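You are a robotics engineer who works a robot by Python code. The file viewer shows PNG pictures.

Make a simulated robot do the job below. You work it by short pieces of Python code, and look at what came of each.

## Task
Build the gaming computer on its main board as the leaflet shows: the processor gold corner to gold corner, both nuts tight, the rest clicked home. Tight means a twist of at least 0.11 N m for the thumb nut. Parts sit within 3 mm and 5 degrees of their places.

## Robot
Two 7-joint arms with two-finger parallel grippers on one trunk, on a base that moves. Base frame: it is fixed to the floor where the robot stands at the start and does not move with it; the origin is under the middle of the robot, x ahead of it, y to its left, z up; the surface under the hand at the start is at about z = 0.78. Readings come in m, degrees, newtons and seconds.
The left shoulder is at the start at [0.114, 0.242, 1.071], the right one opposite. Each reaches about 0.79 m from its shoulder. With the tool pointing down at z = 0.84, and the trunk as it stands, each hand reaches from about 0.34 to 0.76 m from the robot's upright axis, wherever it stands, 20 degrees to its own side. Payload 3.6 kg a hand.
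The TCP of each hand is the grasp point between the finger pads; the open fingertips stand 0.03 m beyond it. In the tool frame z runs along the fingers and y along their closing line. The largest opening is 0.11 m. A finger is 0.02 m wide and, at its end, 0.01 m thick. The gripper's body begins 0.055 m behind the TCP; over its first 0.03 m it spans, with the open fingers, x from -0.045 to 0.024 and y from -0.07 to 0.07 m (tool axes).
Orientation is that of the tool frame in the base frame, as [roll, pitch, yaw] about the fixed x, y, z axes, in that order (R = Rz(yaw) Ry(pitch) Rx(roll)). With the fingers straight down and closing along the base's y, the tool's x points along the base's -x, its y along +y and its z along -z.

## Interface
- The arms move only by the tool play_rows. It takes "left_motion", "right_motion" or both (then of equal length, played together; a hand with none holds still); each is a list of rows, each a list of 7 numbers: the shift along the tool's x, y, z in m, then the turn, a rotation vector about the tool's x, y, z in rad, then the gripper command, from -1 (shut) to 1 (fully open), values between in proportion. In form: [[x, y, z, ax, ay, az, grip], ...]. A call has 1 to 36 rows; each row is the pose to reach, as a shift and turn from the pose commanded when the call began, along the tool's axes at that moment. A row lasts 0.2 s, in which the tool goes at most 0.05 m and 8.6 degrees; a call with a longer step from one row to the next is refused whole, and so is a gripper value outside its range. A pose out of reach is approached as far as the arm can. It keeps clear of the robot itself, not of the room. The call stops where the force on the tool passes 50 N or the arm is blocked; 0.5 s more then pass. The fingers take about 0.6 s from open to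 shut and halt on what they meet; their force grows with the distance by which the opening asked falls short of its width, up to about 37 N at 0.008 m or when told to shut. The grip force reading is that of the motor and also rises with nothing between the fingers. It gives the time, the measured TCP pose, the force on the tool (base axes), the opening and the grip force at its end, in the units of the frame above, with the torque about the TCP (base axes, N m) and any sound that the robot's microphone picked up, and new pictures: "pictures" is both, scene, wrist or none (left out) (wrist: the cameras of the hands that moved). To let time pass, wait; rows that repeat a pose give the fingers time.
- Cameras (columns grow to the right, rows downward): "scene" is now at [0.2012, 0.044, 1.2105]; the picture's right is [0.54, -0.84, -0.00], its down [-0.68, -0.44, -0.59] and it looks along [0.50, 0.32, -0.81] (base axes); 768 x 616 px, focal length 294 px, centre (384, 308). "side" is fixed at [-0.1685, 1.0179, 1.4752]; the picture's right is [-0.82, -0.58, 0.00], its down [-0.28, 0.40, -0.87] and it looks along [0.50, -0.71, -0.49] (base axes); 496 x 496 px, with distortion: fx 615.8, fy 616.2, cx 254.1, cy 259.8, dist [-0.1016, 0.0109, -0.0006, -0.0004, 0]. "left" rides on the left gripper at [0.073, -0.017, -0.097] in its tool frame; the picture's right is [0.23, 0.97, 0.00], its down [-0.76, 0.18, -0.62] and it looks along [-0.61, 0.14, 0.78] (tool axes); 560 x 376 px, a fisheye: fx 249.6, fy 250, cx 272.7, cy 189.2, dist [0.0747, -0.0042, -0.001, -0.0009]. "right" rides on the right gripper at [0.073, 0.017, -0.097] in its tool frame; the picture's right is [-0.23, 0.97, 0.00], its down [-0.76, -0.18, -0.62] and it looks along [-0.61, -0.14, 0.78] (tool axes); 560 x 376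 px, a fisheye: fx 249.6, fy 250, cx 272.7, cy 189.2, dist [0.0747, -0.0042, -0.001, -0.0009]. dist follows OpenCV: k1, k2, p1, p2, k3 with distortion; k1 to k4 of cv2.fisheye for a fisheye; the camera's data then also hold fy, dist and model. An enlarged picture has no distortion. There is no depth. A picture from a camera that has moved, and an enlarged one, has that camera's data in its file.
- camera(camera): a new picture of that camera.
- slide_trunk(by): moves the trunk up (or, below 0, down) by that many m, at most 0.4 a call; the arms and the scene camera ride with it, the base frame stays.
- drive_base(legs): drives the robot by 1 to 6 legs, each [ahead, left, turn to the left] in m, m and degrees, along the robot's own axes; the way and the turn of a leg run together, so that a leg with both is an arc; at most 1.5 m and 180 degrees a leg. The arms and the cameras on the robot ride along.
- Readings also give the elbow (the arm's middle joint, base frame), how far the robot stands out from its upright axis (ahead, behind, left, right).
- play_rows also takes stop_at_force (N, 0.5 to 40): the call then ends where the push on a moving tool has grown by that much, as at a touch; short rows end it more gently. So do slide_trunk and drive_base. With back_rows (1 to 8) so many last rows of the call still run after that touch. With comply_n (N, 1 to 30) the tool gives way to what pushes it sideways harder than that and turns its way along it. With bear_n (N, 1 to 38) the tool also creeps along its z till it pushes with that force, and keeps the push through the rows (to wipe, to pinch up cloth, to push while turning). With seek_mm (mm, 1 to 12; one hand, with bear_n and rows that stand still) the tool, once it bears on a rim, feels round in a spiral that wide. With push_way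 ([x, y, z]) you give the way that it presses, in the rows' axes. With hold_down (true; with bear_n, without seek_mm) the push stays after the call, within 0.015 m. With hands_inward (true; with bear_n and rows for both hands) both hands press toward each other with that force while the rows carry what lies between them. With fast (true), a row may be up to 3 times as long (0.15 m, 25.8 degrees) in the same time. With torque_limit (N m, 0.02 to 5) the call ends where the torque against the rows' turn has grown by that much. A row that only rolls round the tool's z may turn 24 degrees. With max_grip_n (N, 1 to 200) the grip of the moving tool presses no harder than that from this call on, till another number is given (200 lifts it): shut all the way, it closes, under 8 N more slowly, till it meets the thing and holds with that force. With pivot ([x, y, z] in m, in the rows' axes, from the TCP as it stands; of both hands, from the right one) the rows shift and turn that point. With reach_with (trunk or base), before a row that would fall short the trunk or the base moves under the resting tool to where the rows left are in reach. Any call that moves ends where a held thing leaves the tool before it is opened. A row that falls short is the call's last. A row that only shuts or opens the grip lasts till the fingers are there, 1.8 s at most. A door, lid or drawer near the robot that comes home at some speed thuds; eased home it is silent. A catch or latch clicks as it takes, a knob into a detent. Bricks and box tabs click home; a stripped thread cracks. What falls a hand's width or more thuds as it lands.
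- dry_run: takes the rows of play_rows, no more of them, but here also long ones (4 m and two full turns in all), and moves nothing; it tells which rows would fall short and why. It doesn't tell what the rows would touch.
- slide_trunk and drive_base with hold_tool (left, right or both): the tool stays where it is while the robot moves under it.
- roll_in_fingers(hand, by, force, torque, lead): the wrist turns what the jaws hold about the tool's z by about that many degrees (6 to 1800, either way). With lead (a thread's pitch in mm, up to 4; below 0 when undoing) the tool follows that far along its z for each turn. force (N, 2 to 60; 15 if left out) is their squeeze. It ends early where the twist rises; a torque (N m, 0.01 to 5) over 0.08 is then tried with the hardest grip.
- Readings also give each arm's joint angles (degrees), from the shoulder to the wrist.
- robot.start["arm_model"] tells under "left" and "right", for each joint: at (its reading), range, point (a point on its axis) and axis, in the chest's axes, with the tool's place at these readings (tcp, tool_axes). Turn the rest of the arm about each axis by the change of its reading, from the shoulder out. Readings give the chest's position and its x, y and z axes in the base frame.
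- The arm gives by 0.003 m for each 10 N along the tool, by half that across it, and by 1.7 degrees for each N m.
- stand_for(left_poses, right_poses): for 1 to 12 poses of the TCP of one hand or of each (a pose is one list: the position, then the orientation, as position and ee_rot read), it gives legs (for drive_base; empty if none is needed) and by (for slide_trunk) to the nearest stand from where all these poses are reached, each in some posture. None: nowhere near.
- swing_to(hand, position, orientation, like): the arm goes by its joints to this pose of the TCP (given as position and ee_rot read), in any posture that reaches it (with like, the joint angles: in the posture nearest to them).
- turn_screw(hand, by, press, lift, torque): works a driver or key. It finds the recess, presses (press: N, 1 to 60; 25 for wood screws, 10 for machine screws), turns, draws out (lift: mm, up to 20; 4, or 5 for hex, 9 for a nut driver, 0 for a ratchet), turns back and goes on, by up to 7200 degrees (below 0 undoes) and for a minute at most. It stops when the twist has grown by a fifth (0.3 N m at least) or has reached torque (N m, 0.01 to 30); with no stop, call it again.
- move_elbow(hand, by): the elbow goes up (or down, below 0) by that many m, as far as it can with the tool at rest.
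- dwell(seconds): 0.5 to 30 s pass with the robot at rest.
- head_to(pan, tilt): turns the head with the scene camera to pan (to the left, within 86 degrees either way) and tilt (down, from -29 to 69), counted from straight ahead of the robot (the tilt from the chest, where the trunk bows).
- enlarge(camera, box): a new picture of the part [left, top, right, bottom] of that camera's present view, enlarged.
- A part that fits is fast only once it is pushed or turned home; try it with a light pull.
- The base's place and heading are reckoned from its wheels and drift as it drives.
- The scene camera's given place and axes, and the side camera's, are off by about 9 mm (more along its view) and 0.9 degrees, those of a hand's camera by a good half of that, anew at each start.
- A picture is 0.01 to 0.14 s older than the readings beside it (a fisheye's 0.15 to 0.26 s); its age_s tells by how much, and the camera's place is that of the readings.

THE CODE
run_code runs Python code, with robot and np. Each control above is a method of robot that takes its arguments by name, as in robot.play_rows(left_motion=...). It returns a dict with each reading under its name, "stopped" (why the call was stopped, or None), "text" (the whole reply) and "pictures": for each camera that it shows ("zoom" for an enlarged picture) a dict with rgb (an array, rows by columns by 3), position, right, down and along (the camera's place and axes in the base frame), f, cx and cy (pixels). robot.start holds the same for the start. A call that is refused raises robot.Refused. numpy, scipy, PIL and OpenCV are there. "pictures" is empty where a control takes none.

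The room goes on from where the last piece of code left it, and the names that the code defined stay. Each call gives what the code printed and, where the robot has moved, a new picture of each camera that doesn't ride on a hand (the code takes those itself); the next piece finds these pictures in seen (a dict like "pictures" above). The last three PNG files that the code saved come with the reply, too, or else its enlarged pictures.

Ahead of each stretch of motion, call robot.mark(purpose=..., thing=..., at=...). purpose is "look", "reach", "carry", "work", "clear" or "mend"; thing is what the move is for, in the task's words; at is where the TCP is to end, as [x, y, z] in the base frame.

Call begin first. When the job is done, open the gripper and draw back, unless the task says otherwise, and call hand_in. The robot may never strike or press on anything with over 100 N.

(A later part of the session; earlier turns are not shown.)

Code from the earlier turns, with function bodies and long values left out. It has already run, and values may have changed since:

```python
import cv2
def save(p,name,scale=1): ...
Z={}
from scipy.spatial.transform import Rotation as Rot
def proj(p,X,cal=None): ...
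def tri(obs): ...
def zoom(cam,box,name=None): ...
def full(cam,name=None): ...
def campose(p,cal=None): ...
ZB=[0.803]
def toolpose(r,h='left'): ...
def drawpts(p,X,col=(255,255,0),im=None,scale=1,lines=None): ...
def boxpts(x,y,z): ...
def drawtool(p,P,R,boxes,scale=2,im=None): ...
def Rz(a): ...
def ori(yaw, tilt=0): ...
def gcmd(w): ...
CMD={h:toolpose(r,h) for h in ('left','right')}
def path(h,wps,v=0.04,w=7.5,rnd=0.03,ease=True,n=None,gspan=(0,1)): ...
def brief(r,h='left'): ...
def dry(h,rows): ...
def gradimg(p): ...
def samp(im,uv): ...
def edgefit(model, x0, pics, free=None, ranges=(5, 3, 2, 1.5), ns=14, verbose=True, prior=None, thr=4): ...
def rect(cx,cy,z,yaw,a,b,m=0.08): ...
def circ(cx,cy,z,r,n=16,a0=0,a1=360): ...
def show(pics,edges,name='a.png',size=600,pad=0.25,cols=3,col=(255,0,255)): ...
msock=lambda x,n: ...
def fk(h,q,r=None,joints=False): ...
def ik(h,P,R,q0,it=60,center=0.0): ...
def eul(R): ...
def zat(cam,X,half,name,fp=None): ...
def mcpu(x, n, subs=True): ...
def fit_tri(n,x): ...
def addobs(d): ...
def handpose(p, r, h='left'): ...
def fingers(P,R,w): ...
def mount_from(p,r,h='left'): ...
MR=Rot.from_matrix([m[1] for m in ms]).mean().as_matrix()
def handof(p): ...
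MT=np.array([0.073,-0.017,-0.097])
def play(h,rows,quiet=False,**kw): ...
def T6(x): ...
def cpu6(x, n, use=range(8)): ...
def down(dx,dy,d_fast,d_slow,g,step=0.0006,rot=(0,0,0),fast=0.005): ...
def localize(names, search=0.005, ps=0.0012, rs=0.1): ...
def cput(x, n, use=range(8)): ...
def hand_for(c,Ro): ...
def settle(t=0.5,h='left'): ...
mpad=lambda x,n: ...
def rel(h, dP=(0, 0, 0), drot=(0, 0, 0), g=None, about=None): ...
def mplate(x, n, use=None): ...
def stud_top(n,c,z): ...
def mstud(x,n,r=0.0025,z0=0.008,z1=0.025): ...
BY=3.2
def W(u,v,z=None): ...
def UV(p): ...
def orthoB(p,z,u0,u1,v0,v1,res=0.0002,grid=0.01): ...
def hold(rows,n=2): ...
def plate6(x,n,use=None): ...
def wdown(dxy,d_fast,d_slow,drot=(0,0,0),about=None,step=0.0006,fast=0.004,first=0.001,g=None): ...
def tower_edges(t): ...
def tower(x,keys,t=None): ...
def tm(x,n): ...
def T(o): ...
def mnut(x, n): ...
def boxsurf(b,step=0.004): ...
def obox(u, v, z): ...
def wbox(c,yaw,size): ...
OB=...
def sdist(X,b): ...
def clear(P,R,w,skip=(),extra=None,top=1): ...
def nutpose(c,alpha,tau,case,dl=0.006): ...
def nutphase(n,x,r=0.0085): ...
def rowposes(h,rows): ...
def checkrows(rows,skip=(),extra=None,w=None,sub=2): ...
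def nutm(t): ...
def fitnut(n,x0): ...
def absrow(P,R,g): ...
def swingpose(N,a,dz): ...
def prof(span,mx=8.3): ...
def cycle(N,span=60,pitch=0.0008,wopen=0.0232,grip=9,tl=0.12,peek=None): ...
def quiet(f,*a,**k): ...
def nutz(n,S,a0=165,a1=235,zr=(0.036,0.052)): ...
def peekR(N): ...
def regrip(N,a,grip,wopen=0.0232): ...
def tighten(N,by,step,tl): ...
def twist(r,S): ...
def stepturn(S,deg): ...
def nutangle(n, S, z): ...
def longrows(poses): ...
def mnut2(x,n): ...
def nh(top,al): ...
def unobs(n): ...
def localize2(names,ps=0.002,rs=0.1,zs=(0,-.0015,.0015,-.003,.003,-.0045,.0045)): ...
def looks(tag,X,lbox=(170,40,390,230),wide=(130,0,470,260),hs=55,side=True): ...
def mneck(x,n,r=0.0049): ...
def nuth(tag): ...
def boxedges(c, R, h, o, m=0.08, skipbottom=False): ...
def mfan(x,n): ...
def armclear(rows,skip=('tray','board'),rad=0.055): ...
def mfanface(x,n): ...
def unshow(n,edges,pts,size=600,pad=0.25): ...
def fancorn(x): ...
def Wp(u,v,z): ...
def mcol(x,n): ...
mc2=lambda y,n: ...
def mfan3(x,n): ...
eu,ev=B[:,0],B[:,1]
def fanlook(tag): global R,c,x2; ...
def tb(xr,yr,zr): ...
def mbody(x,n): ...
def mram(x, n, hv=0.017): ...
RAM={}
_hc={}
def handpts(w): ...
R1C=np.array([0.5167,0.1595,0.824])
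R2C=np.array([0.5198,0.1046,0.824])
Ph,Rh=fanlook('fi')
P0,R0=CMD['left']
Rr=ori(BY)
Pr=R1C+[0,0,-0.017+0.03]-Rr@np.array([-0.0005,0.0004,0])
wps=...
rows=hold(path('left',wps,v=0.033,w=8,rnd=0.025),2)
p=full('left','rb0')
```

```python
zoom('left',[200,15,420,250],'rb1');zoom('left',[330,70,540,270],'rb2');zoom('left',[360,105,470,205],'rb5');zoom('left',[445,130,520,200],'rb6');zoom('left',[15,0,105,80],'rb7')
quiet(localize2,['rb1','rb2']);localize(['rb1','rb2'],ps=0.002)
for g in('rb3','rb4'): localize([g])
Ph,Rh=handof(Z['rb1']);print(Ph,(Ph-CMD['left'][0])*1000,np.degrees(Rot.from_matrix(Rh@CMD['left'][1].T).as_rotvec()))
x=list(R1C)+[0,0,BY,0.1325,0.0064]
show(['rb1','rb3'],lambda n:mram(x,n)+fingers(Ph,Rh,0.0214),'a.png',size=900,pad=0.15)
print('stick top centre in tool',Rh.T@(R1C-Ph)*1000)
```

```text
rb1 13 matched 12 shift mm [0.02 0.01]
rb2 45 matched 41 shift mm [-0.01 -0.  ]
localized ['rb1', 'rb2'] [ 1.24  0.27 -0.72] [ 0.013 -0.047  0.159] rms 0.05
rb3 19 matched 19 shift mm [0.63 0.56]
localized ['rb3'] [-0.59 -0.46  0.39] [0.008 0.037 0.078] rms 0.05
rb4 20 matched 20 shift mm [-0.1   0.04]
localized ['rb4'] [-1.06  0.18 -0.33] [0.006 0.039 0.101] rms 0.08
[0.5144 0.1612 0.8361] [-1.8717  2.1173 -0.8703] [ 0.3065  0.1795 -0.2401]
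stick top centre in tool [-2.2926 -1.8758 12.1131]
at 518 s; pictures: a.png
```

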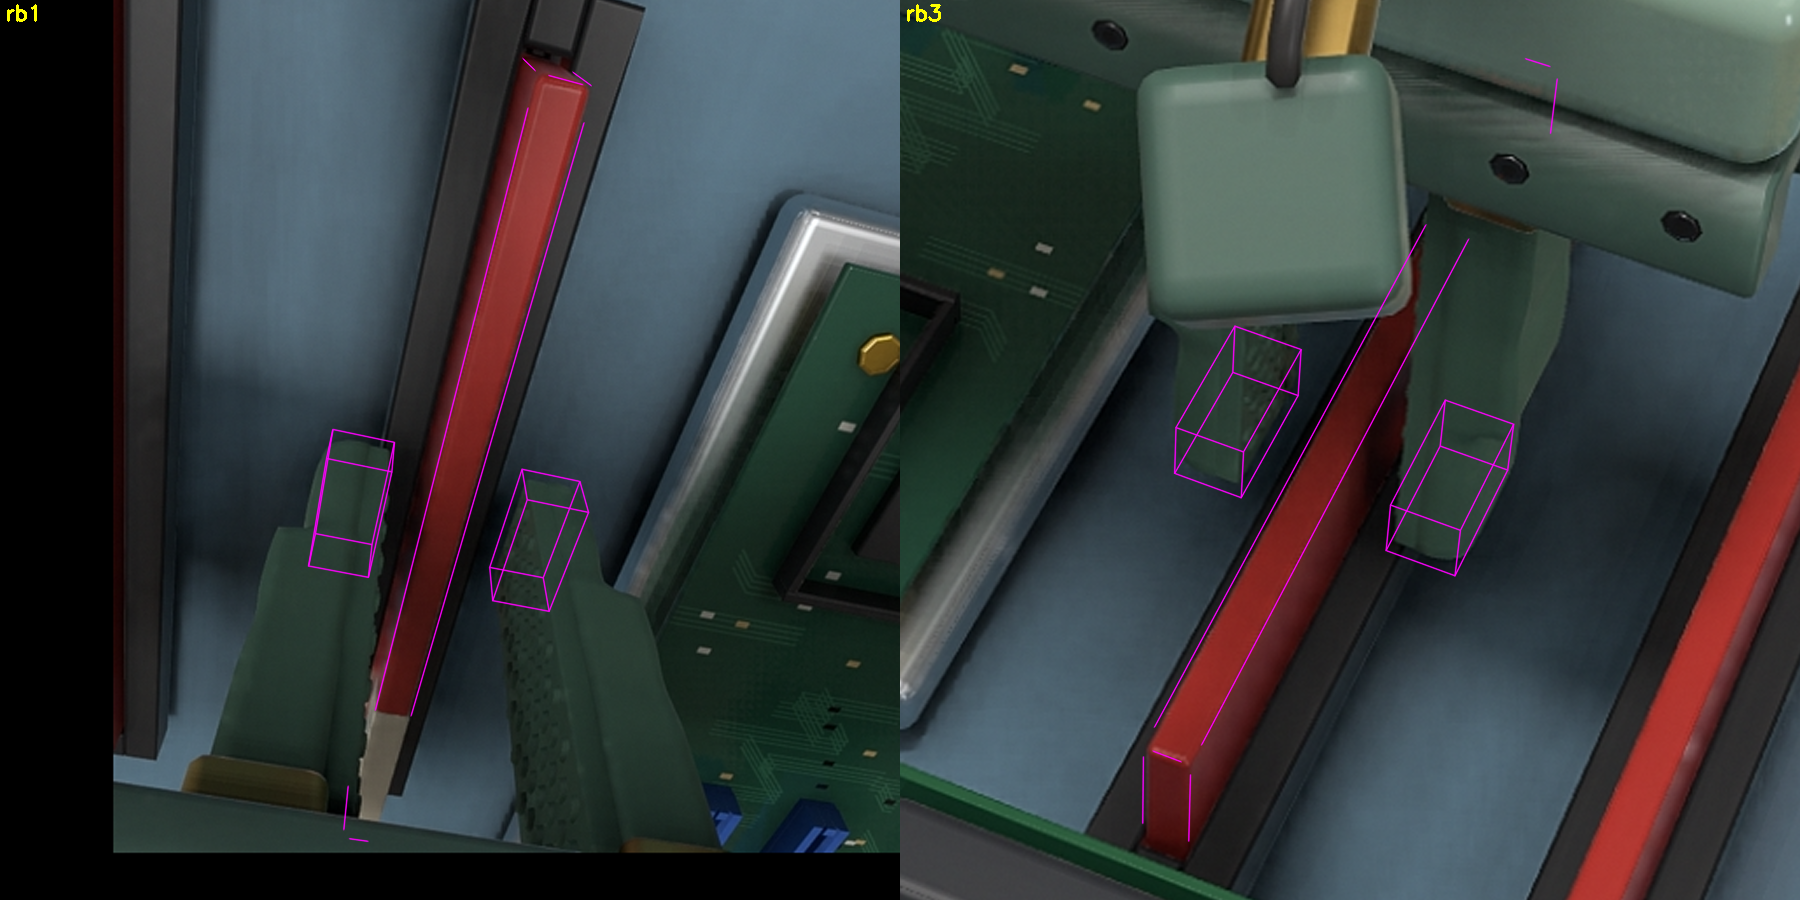

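```python
CMD['left']=(Ph,Rh)
robot.mark(purpose='reach',thing='RAM stick',at=[float(a) for a in Pr])
Pr=R1C+[0,0,-0.017+0.03]-Rr@np.array([-0.0005,0.0004,0])-[0,0,0.0005]
r=play('left',[absrow(Pr,Rr,gcmd(0.022)),absrow(Pr,Rr,-1.0)],max_grip_n=200)
RT=Rr.T@(R1C-Pr);print(RT)
RX=RT+boxsurf(((-.0665,.0665),(-.0033,.0033),(0,.035)),0.003)
def rotu(a): return Rot.from_rotvec(eu*np.radians(a)).as_matrix()
TIL=2.0;Rs=rotu(TIL)@Rr;print(Rs[:,2])
Ps=Wp(2,-101.8-4-1.5,48)-Rs@RT
OB.pop('ram1')
wps=[(Pr+[0,0,0.022],Rr),(Pr+[0.012,0.008,0.052],Rr),(Ps-ev*0.03-eu*0.01+[0,0,0.012],Rs),(Ps,Rs)]
rows=hold(path('left',wps,v=0.025,rnd=0.012),2);checkrows(rows,skip=[('held','ram1h'),('held','tray')],extra=RX,w=0.006);armclear(rows)
print(np.round(np.array([Rr@np.array(x[:3]) for x in rows[:4]])*1000,1))
```

```text
t 519.5 stop: None | pos [0.5164, 0.1592, 0.8358] rot [179.9, 0.1, -176.6] F [-0.6, -0.3, 0.9] T [0.01, -0.05, 0.0] w 0.0049 gf 37.0 q [97.6, 38.1, -89.7, 104.4, 116.5, -105.7, 103.3]
    left joints allow a turn about the tool's z of: [300.0, -90.0]
    cmd [0.5162 0.1591 0.8365] meas-cmd mm [ 0.2  0.1 -0.7] deg [ 0.11 -0.09  0.2 ]
[-0.0005  0.0004  0.0125]
[-0.0019  0.0348 -0.9994]
12 rows; nearest: [((5.1, 'held', 'slots'), 10.0), ((6.0, 'tips', 'ram1h'), 0.5), ((11.5, 'held', 'atx'), 7.5), ((35.7, 'held', 'board'), 2.5)]
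arm nearest (57, 'fan', 9) end q [ 101.   36.  -84.   75.  122. -114.   79.] elbow [0.381 0.403 1.056]
[[-0.  -0.   7.3]
 [ 1.6  1.  24.3]
 [10.   6.7 45.6]
 [27.1 17.7 51.3]]
at 520 s; pictures: scene, side
```

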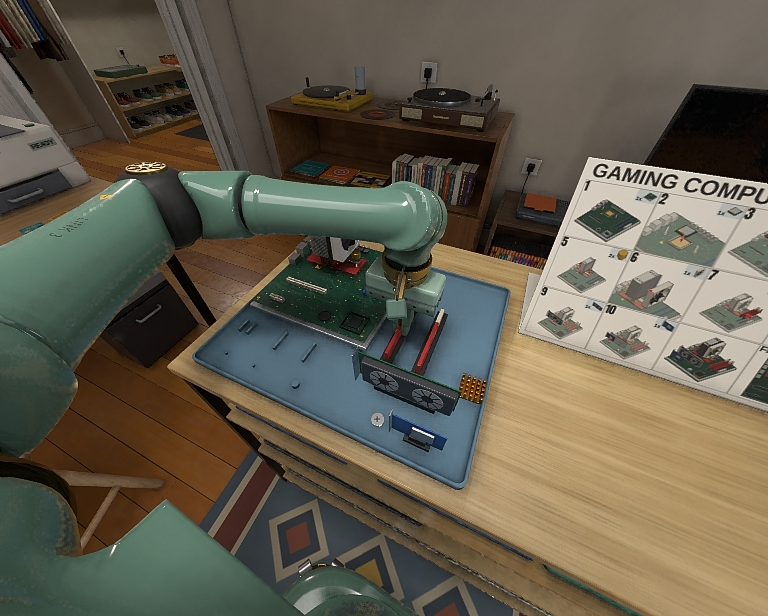

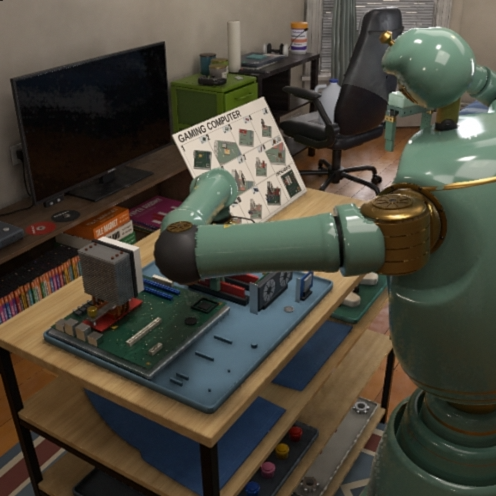

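```python
robot.mark(purpose='carry',thing='RAM stick',at=[float(a) for a in Ps])
rows=hold(path('left',wps,v=0.022,rnd=0.012),2)
r=play('left',rows)
Ph,Rh=looks('rc',Wp(2,-104,25),lbox=(230,10,350,140),wide=(130,10,420,260),hs=50)
save(Z['rc1'],'a.png',1.5);save(Z['rc3'],'b.png',1.6);save(Z['rc4'],'c.png',2)
```

```text
t 522.2 stop: None | pos [0.6264, 0.255, 0.8726] rot [177.8, 0.1, -176.6] F [-0.9, -0.9, -0.7] T [0.03, 0.0, -0.03] w 0.0049 gf 36.9 q [99.6, 36.2, -83.7, 74.4, 120.8, -114.0, 78.9]
    left joints allow a turn about the tool's z of: [270.0, -100.0] / left_mean force: [0.42, 0.17, -0.48]
    cmd [0.6259 0.2551 0.8726] meas-cmd mm [ 0.5 -0.1 -0. ] deg [ 0.21 -0.09  0.2 ]
rc1 11 matched 10 shift mm [0.01 0.02] | rc2 29 matched 29 shift mm [-0.02 -0.04] | localized ['rc1', 'rc2'] [ 1.07 -0.08 -0.79] [ 0.104 -0.079  0.069] rms 0.1
rc3 35 matched 35 shift mm [0.58 0.46] | localized ['rc3'] [-0.7  -0.47  0.38] [-0.     0.048  0.075] rms 0.07
rc4 25 matched 25 shift mm [-0.01  0.02] | localized ['rc4'] [-0.69 -0.08 -0.66] [-0.004  0.023  0.083] rms 0.07
hand [0.6264 0.255  0.8726] hand-cmd [ 0.5  -0.09 -0.02] [0.08 0.08 0.09]
at 522 s; pictures: scene, side, a.png, b.png, c.png
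```

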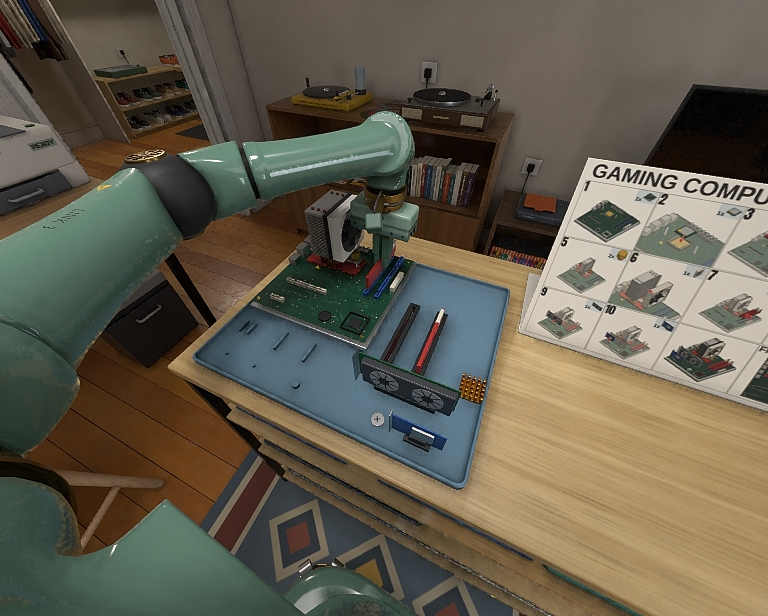

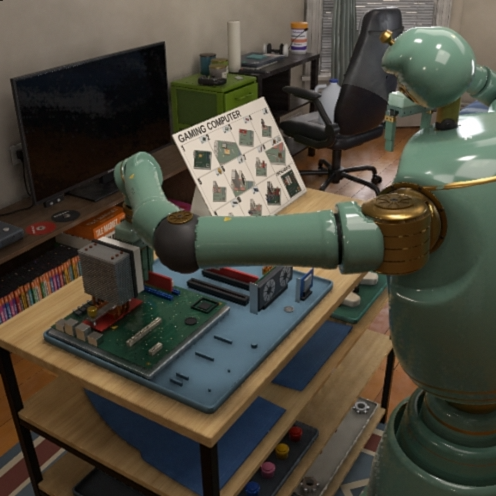

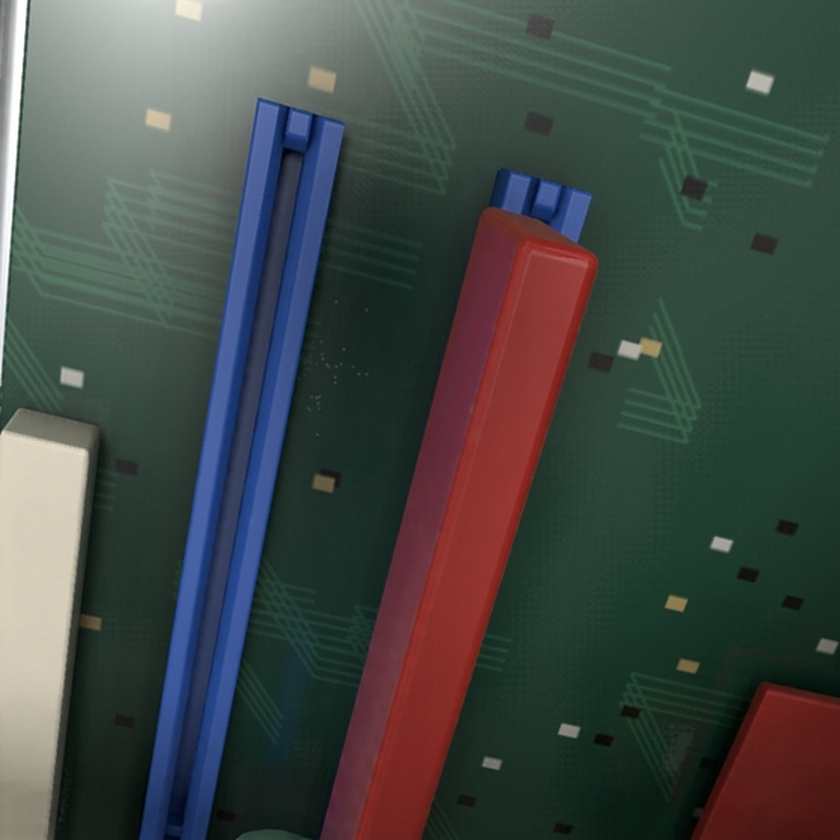

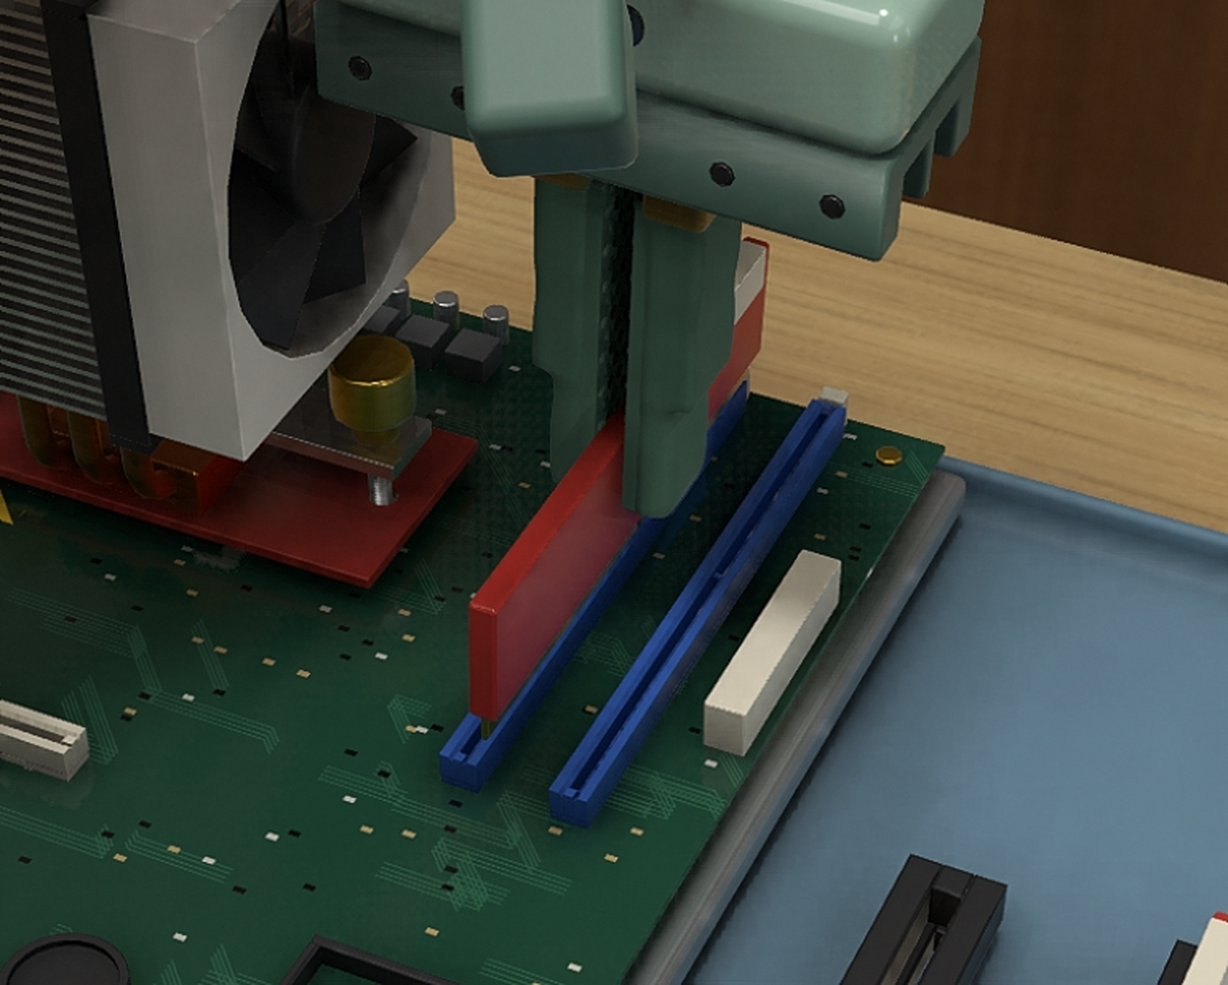

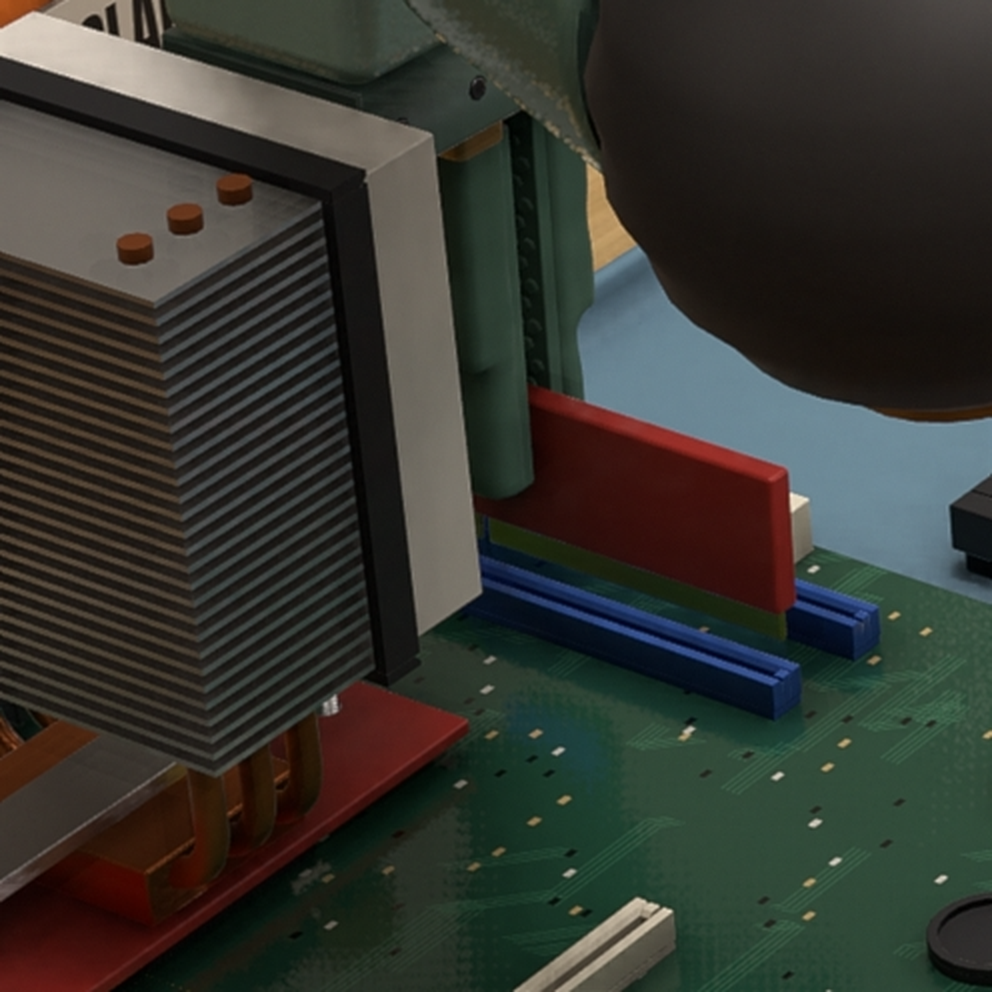

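```python
def mst(x,n):
    c,R=T6(x);L,t,H,hp,Lp=x[6]/2,x[7]/2,x[8],x[9],x[10]/2;P=lambda a,b,d:c+R@np.array([a,b,d])
    if n[-1]=='1': return [(P(-L+.002,t,0),P(-.018,t,0)),(P(-L+.002,-t,-H),P(-.018,-t,-H)),(P(-L,-t*.6,-H),P(-L,t*.2,-H)),(P(-L,t,-.003),P(-L,t,-H*.6))]
    if n[-1]=='2': return [(P(-.02,t,0),P(.03,t,0))]
    if n[-1]=='3': return [(P(-L+.002,t,0),P(-.018,t,0)),(P(-L+.002,-t,-H),P(-.005,-t,-H)),(P(-L,t,-.002),P(-L,t,-H+.002)),(P(-L,-t*.7,-H),P(-L,t*.7,-H)),(P(L,-t*.6,0),P(L,t*.6,0)),(P(L,-t,-.002),P(L,-t,-H+.002)),(P(.04,-t,-H),P(L-.002,-t,-H))]
    return [(P(-L+.002,-t,0),P(-.012,-t,0)),(P(-L+.002,t,-H),P(-.005,t,-H)),(P(-L,-t,-.002),P(-L,-t,-H+.002)),(P(-Lp+.002,.0007,-H-hp),P(-.002,.0007,-H-hp)),(P(-Lp,-.0007,-H-.002),P(-Lp,-.0007,-H-hp+.001))]
x0=list(Ph+Rh@RT)+list(Rot.from_matrix(Rh@Rr.T@Rz(BY)).as_euler('xyz',degrees=True))+[0.1325,0.0062,0.027,0.006,0.130]
xs=edgefit(mst,x0,['rc1','rc2','rc3','rc4'],ranges=(8,5,3,2,1.5),prior={3:0.1})
def mslot(x,n):
    u0,u1,va,vb,hw,z=x
    E=[]
    for v in(va,vb):
        if n in('fe1',): E+=[(Wp(20,v+hw,z),Wp(u1-2,v+hw,z)),(Wp(u1,v+hw*.9,z),Wp(u1,v+hw*.5,z)),(Wp(u1,v-hw*.9,z),Wp(u1,v-hw*.5,z))]+([(Wp(20,v-hw,z),Wp(u1-2,v-hw,z))] if v==vb else [])
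        elif n=='fe2': E+=[(Wp(u0+2,v+hw,z),Wp(-5,v+hw,z)),(Wp(u0,v+hw*.9,z),Wp(u0,v+hw*.5,z)),(Wp(u0,v-hw*.9,z),Wp(u0,v-hw*.5,z))]+([(Wp(u0+2,v-hw,z),Wp(-5,v-hw,z))] if v==vb else [])
        elif n=='rc1': E+=[(Wp(u0,v+hw*.9,z),Wp(u0,v+hw*.5,z)),(Wp(u0,v-hw*.9,z),Wp(u0,v-hw*.5,z))]+([(Wp(u0+2,v-hw,z),Wp(0,v-hw,z)),(Wp(u0+2,v+hw,z),Wp(0,v+hw,z))] if v==vb else [])
        elif n in('fd5','fd3'): E+=[(Wp(u0+2,v+hw,z),Wp(u1-3,v+hw,z))]
        elif n=='rc4' and v==va: E+=[(Wp(u0+2,v-hw,z),Wp(-45,v-hw,z)),(Wp(u0,v-hw,z-1),Wp(u0,v-hw,1))]
    return E
ysl=edgefit(mslot,[-66.4,70.4,-101.8,-125.8,4,7.6],['fe1','fe2','rc1','fd3','rc4'],ranges=(3,2,1.5))
show(['rc1','rc3','rc4'],lambda n:mst(xs,n)+(mslot(ysl,n) if n!='rc3' else mslot(ysl,'fd3')),'a.png',size=660,pad=0.1)
def strep(xs):
    c,R=T6(xs);H=xs[8]+xs[9];f=lambda p:np.round(np.r_[UV(p),p[2]-ZB[0]]*1000,2)
    print('bottom centre',f(c+R@[0,0,-H]),'near',f(c+R@[-xs[10]/2,0,-H]),'far',f(c+R@[xs[10]/2,0,-H]),'rot',np.round(np.degrees(Rot.from_matrix(Rz(BY).T@R).as_rotvec()),2))
strep(xs)
```

```text
fit [      0.6275       0.2561       0.859        1.5978       0.5157       3.2757       0.1329       0.0056       0.0284      -0.3611 -645512.3215] {'rc1': (55, 0.13), 'rc2': (10, 0.4), 'rc3': (80, 0.26), 'rc4': (40, 0.47)}
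fit [ -66.2045   70.627  -101.8773 -125.8286    4.0345    8.0256] {'fe1': (72, 0.24), 'fe2': (79, 0.06), 'rc1': (75, 0.38), 'fd3': (28, 0.14), 'rc4': (28, 0.11)}
bottom centre [   6.09 -116.5   379.37] near [ 3.2274e+08  4.2619e+05 -2.9046e+06] far [-3.2274e+08 -4.2642e+05  2.9053e+06] rot [1.6  0.52 0.07]
at 522 s; pictures: a.png
```

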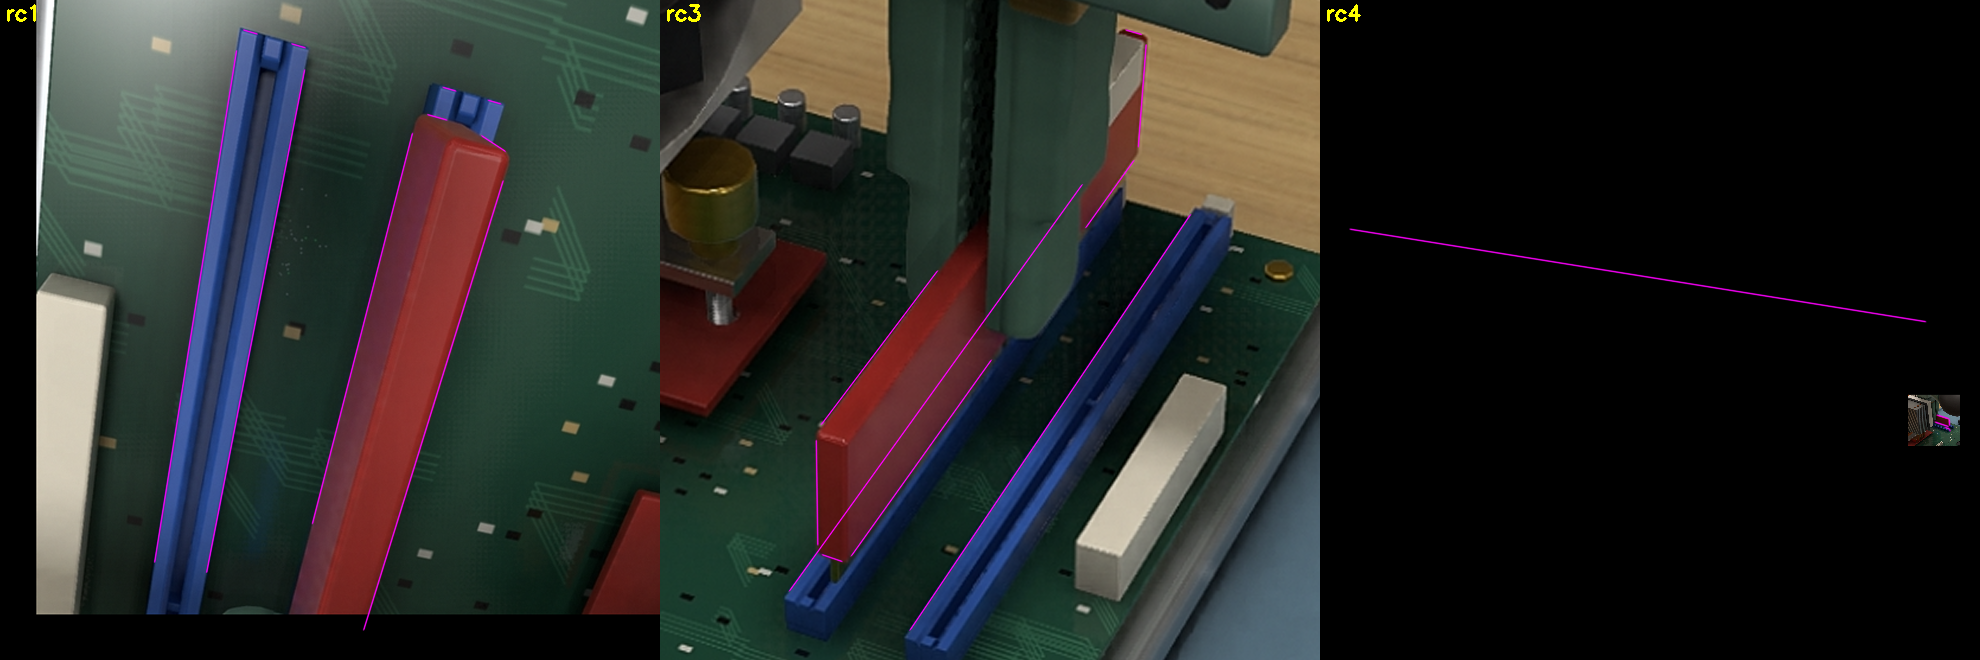

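```python
x1=xs.copy();x1[9]=0.0065;x1[10]=0.130;x1[3]=2.0
xs=edgefit(mst,x1,['rc1','rc2','rc3','rc4'],ranges=(4,3,2,1.5),prior={3:0.1,9:0.001,10:0.001})
show(['rc3','rc4'],lambda n:mst(xs,n),'a.png',size=950,pad=0.15);strep(xs)
c,R=T6(xs);print('in tool',Rh.T@(c-Ph)*1000,np.degrees(Rot.from_matrix(R@(Rh@Rr.T@Rz(BY)).T).as_rotvec()))
```

```text
fit [0.6274 0.2561 0.8591 1.4469 0.4829 3.2498 0.1328 0.0055 0.0285 0.0065 0.131 ] {'rc1': (55, 0.14), 'rc2': (10, 0.47), 'rc3': (81, 0.24), 'rc4': (68, 0.25)}
bottom centre [   2.69 -106.34   11.94] near [ -62.82 -106.39   12.49] far [  68.21 -106.28   11.38] rot [1.45 0.48 0.04]
in tool [-1.0146  0.5455 13.5522] [-0.6583  0.3665 -0.0412]
at 522 s; pictures: a.png
```

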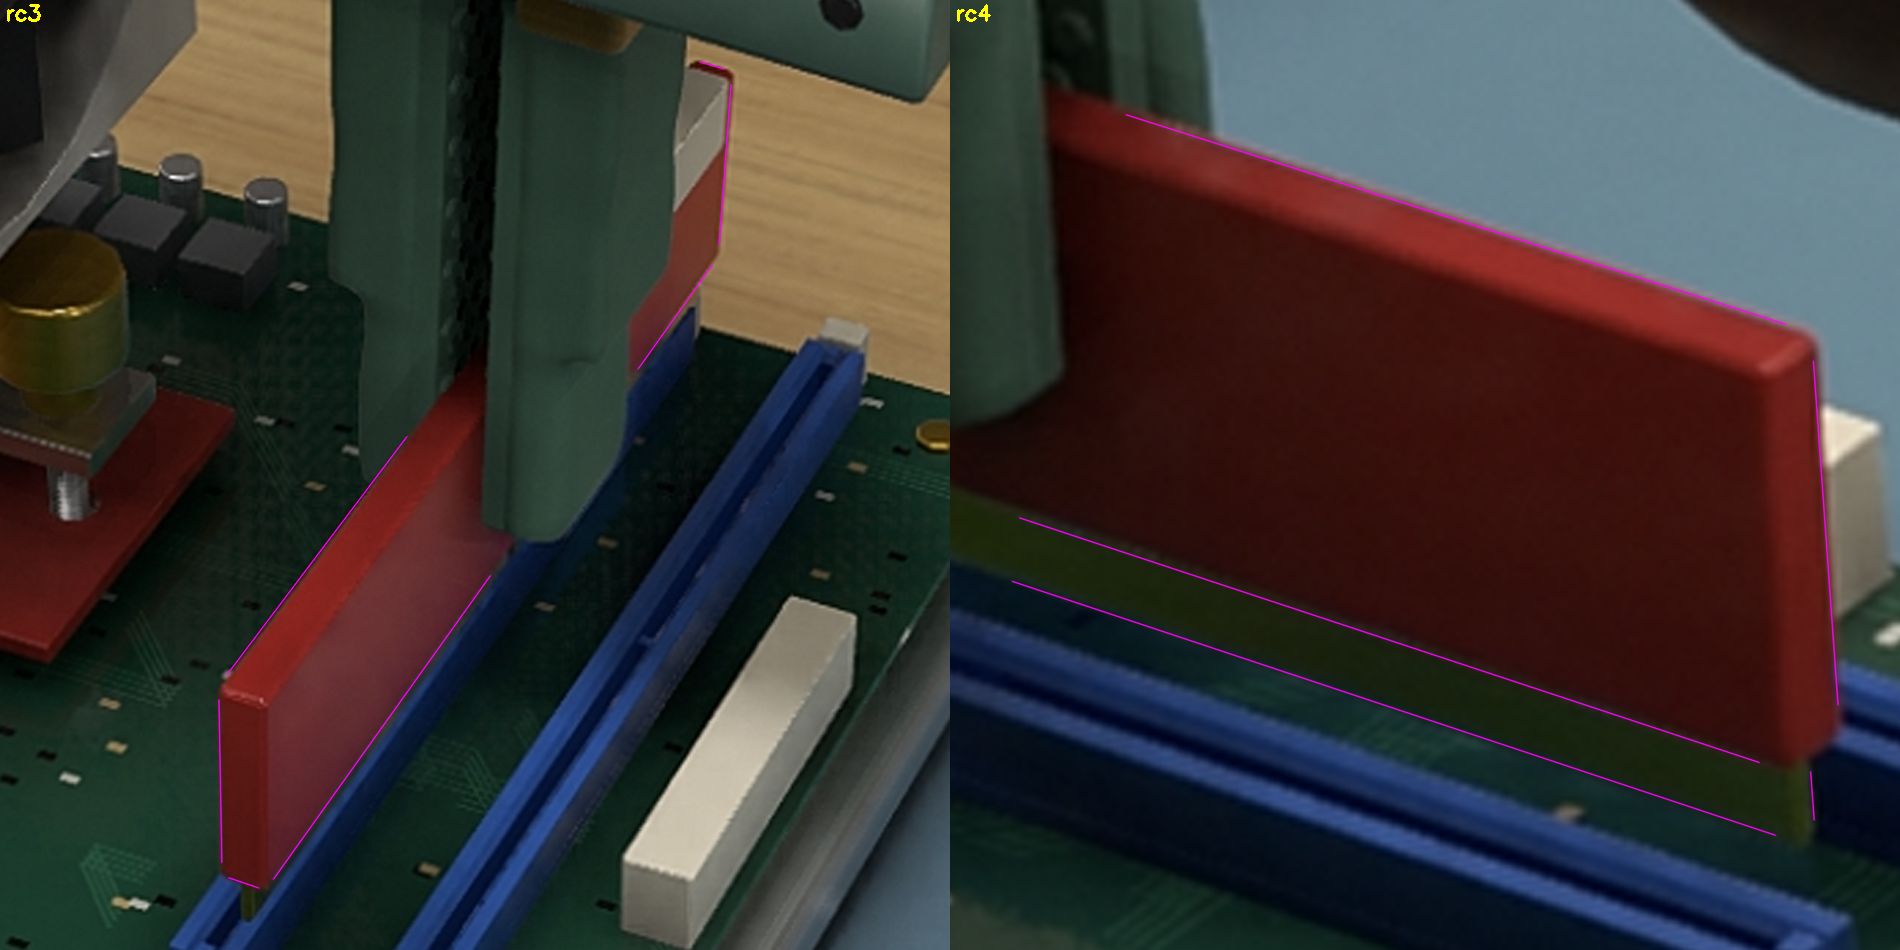

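```python
CMD['left']=(Ph,Rh);STm=(Rh.T@(c-Ph),Rh.T@R)
cb=c+R@[0,0,-0.035]
def insert_rows(cb,target,drot,zs,lat=(0.35,0.8,1.0)):
    d=target-cb;d[2]=0
    return [rel('left',d*(lat[i] if i<len(lat) else 1)+[0,0,-z/1000],np.array(drot)*(lat[i] if i<len(lat) else 1),about=cb) for i,z in enumerate(zs)]
rows=insert_rows(cb,Wp(2.2,-101.8,0),-0.48*ev,[0.3,0.9,1.6,2.4]+list(np.arange(3.2,14,0.8)))
OB['slots']=obox((-66.4,75),(-130,-97.8),(0,8));checkrows(rows[:13],w=0.006)
robot.mark(purpose='work',thing='RAM stick',at=[float(a) for a in Ph+ev*0.0045-[0,0,0.0104]])
r=play('left',rows,stop_at_force=8)
def stlook(tag,v):
    global xs,c,R
    Ph,Rh=looks(tag,Wp(2,v,25),lbox=(230,10,350,140),wide=(130,10,420,260),hs=50)
    x0=list(Ph+Rh@STm[0])+list(Rot.from_matrix(Rh@STm[1]).as_euler('xyz',degrees=True))+list(xs[6:])
    def m(x,n):
        E=mst(x,n);return E[:3] if n[-1]=='4' else E
    xs=edgefit(m,x0,[tag+'1',tag+'2',tag+'3',tag+'4'],free=range(6),ranges=(6,3,2,1.5),prior={3:0.1})
    show([tag+'1',tag+'3',tag+'4'],lambda n:mst(xs,n),'a.png',size=660,pad=0.15);strep(xs);c,R=T6(xs);print('in tool',Rh.T@(c-Ph)*1000);return Ph,Rh
Ph,Rh=stlook('rd',-102)
```

```text
13 rows; nearest: [((4.3, 'body', 'fan'), 3.0)]
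t 525.4 stop: stopped in row 13 (left hand): the force on the tool changed by as much as was asked; the commanded pose now lies on the row's line, as far along as the tool got | pos [0.6255, 0.2605, 0.8687] rot [178.1, 0.6, -176.7] F [0.0, -0.4, -0.2] T [0.01, 0.01, -0.03] w 0.0049 gf 37.0 q [99.0, 37.2, -83.4, 75.3, 119.8, -113.0, 78.2]
    left joints allow a turn about the tool's z of: [270.0, -100.0] / stopped in row 13 (left hand): the force on the tool changed by as much as was asked; the commanded pose now lies on the row's line, as far along as the tool got
    cmd [0.6253 0.2595 0.8687] meas-cmd mm [0.2 1.  0. ] deg [-0.17 -0.21  0.  ]
rd1 11 matched 10 shift mm [0.01 0.01] | rd2 27 matched 26 shift mm [-0.03 -0.06] | localized ['rd1', 'rd2'] [ 0.96 -0.32  1.02] [0.192 0.002 0.025] rms 0.17
rd3 33 matched 33 shift mm [0.54 0.48] | localized ['rd3'] [-0.72 -0.33  0.39] [0.012 0.048 0.072] rms 0.05
rd4 24 matched 24 shift mm [ 0.01 -0.02] | localized ['rd4'] [-0.76 -0.06 -0.75] [-0.003  0.027  0.089] rms 0.07
hand [0.6255 0.2595 0.8689] hand-cmd [0.17 0.02 0.18] [-0.22 -0.1   0.01]
fit [ 0.6265  0.2603  0.8568  1.5475 -0.1652  3.3206  0.1328  0.0055  0.0285  0.0065  0.131 ] {'rd1': (55, 0.22), 'rd2': (9, 0.4), 'rd3': (85, 0.19), 'rd4': (35, 0.7)}
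bottom centre [   2.41 -102.06    9.69] near [ -63.11 -102.2     9.5 ] far [  67.93 -101.92    9.87] rot [ 1.55 -0.16  0.12]
in tool [-0.9447  0.3162 12.0893]
at 525 s; pictures: scene, side, a.png
```

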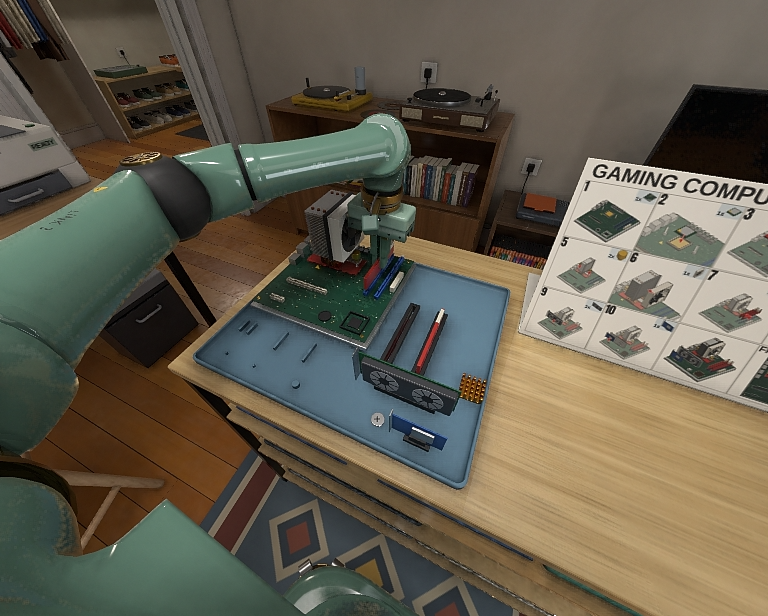

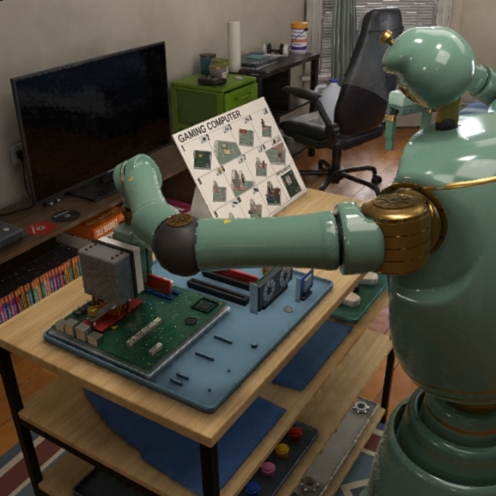

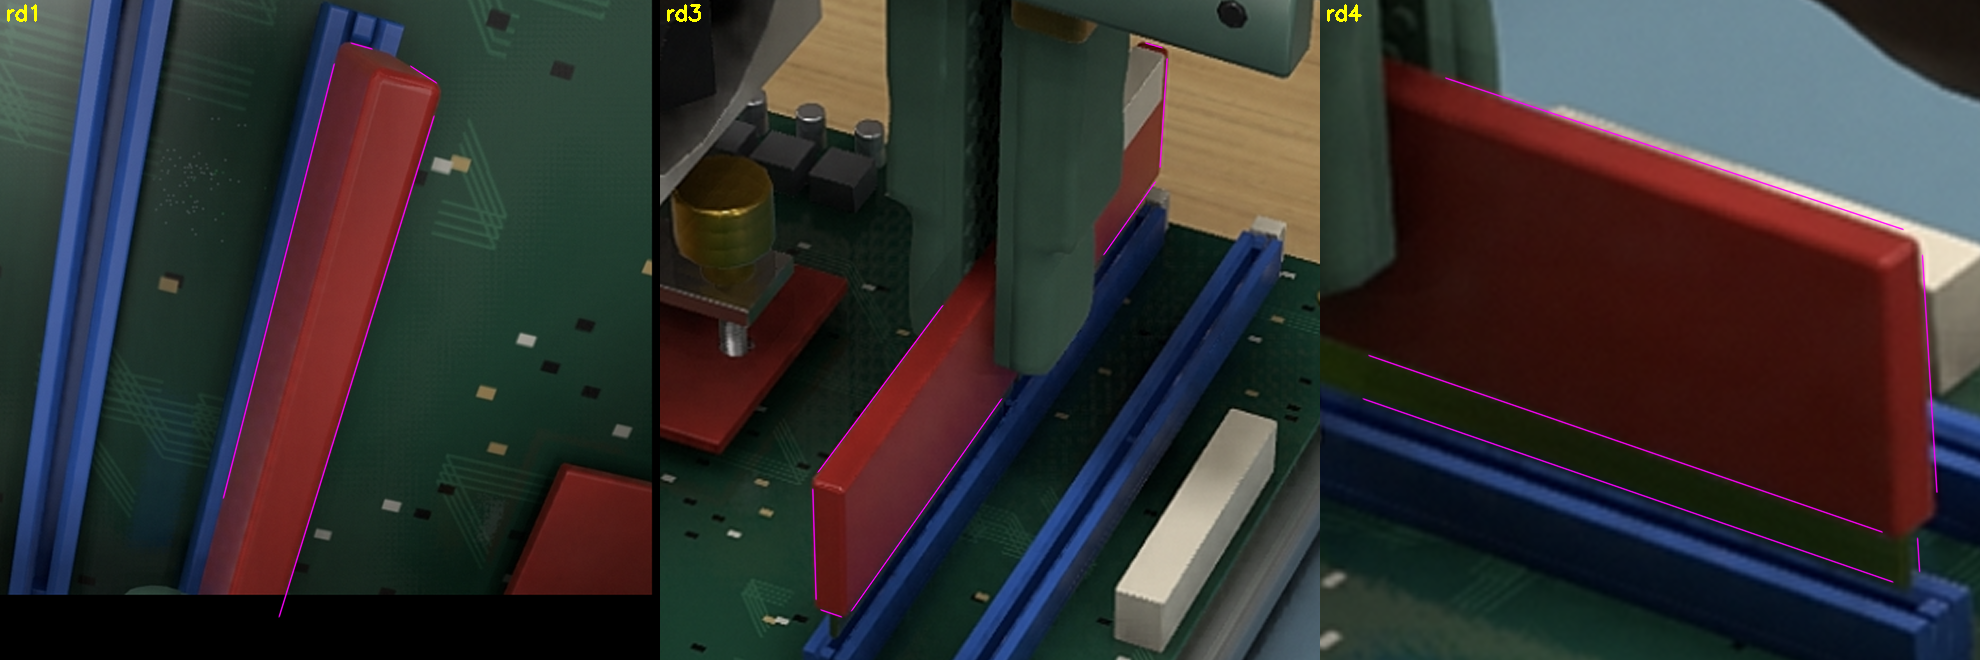

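```python
def orthoP(p,O,ex,ey,x0,x1,y0,y1,res=0.1,grid=5):
    xs_=x0+(np.arange(int(round((x1-x0)/res)))+.5)*res;ys=y1-(np.arange(int(round((y1-y0)/res)))+.5)*res
    X=np.array(O)+(xs_[None,:,None]*np.array(ex)+ys[:,None,None]*np.array(ey))/1000
    uv=(proj(p,X)-.5).astype(np.float32);im=cv2.remap(np.asarray(p['rgb']).astype(np.uint8),uv[...,0],uv[...,1],cv2.INTER_CUBIC)
    im=np.clip(255*(im/255.)**0.7,0,255).astype(np.uint8)
    for a in np.arange(np.ceil(x0/grid),x1/grid)*grid:
        k=int((a-x0)/res);cv2.line(im,(k,0),(k,10),(255,255,0),1);cv2.putText(im,'%d'%a,(k-10,22),0,0.4,(255,255,0),1)
    for a in np.arange(np.ceil(y0/grid),y1/grid)*grid:
        k=int((y1-a)/res);cv2.line(im,(0,k),(10,k),(255,255,0),1);cv2.putText(im,'%d'%a,(12,k+4),0,0.4,(255,255,0),1)
    return im
ez=np.array([0,0,1.])
zat('side',Wp(-30,-102,10),28,'rd6');zat('scene',Wp(-60,-102,10),13,'rd7');zat('scene',Wp(60,-102,10),13,'rd8')
a=orthoP(Z['rc4'],Wp(0,-105.7,0),eu,ez,-70,20,0,25,res=0.05);b=orthoP(Z['rd6'],Wp(0,-101.3,0),eu,ez,-70,20,0,25,res=0.05)
d=orthoP(Z['fd1'],Wp(0,0,8),eu,ev,-70,20,-110,-95,res=0.05)
save(np.vstack([a,b,d]),'a.png')
save(np.hstack([Z['rd7']['rgb'],Z['rd8']['rgb']]),'b.png')
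zoom('left',[270,25,310,65],'rd9');save(Z['rd9'],'c.png')
```

```text
at 525 s; pictures: a.png, b.png, c.png
```

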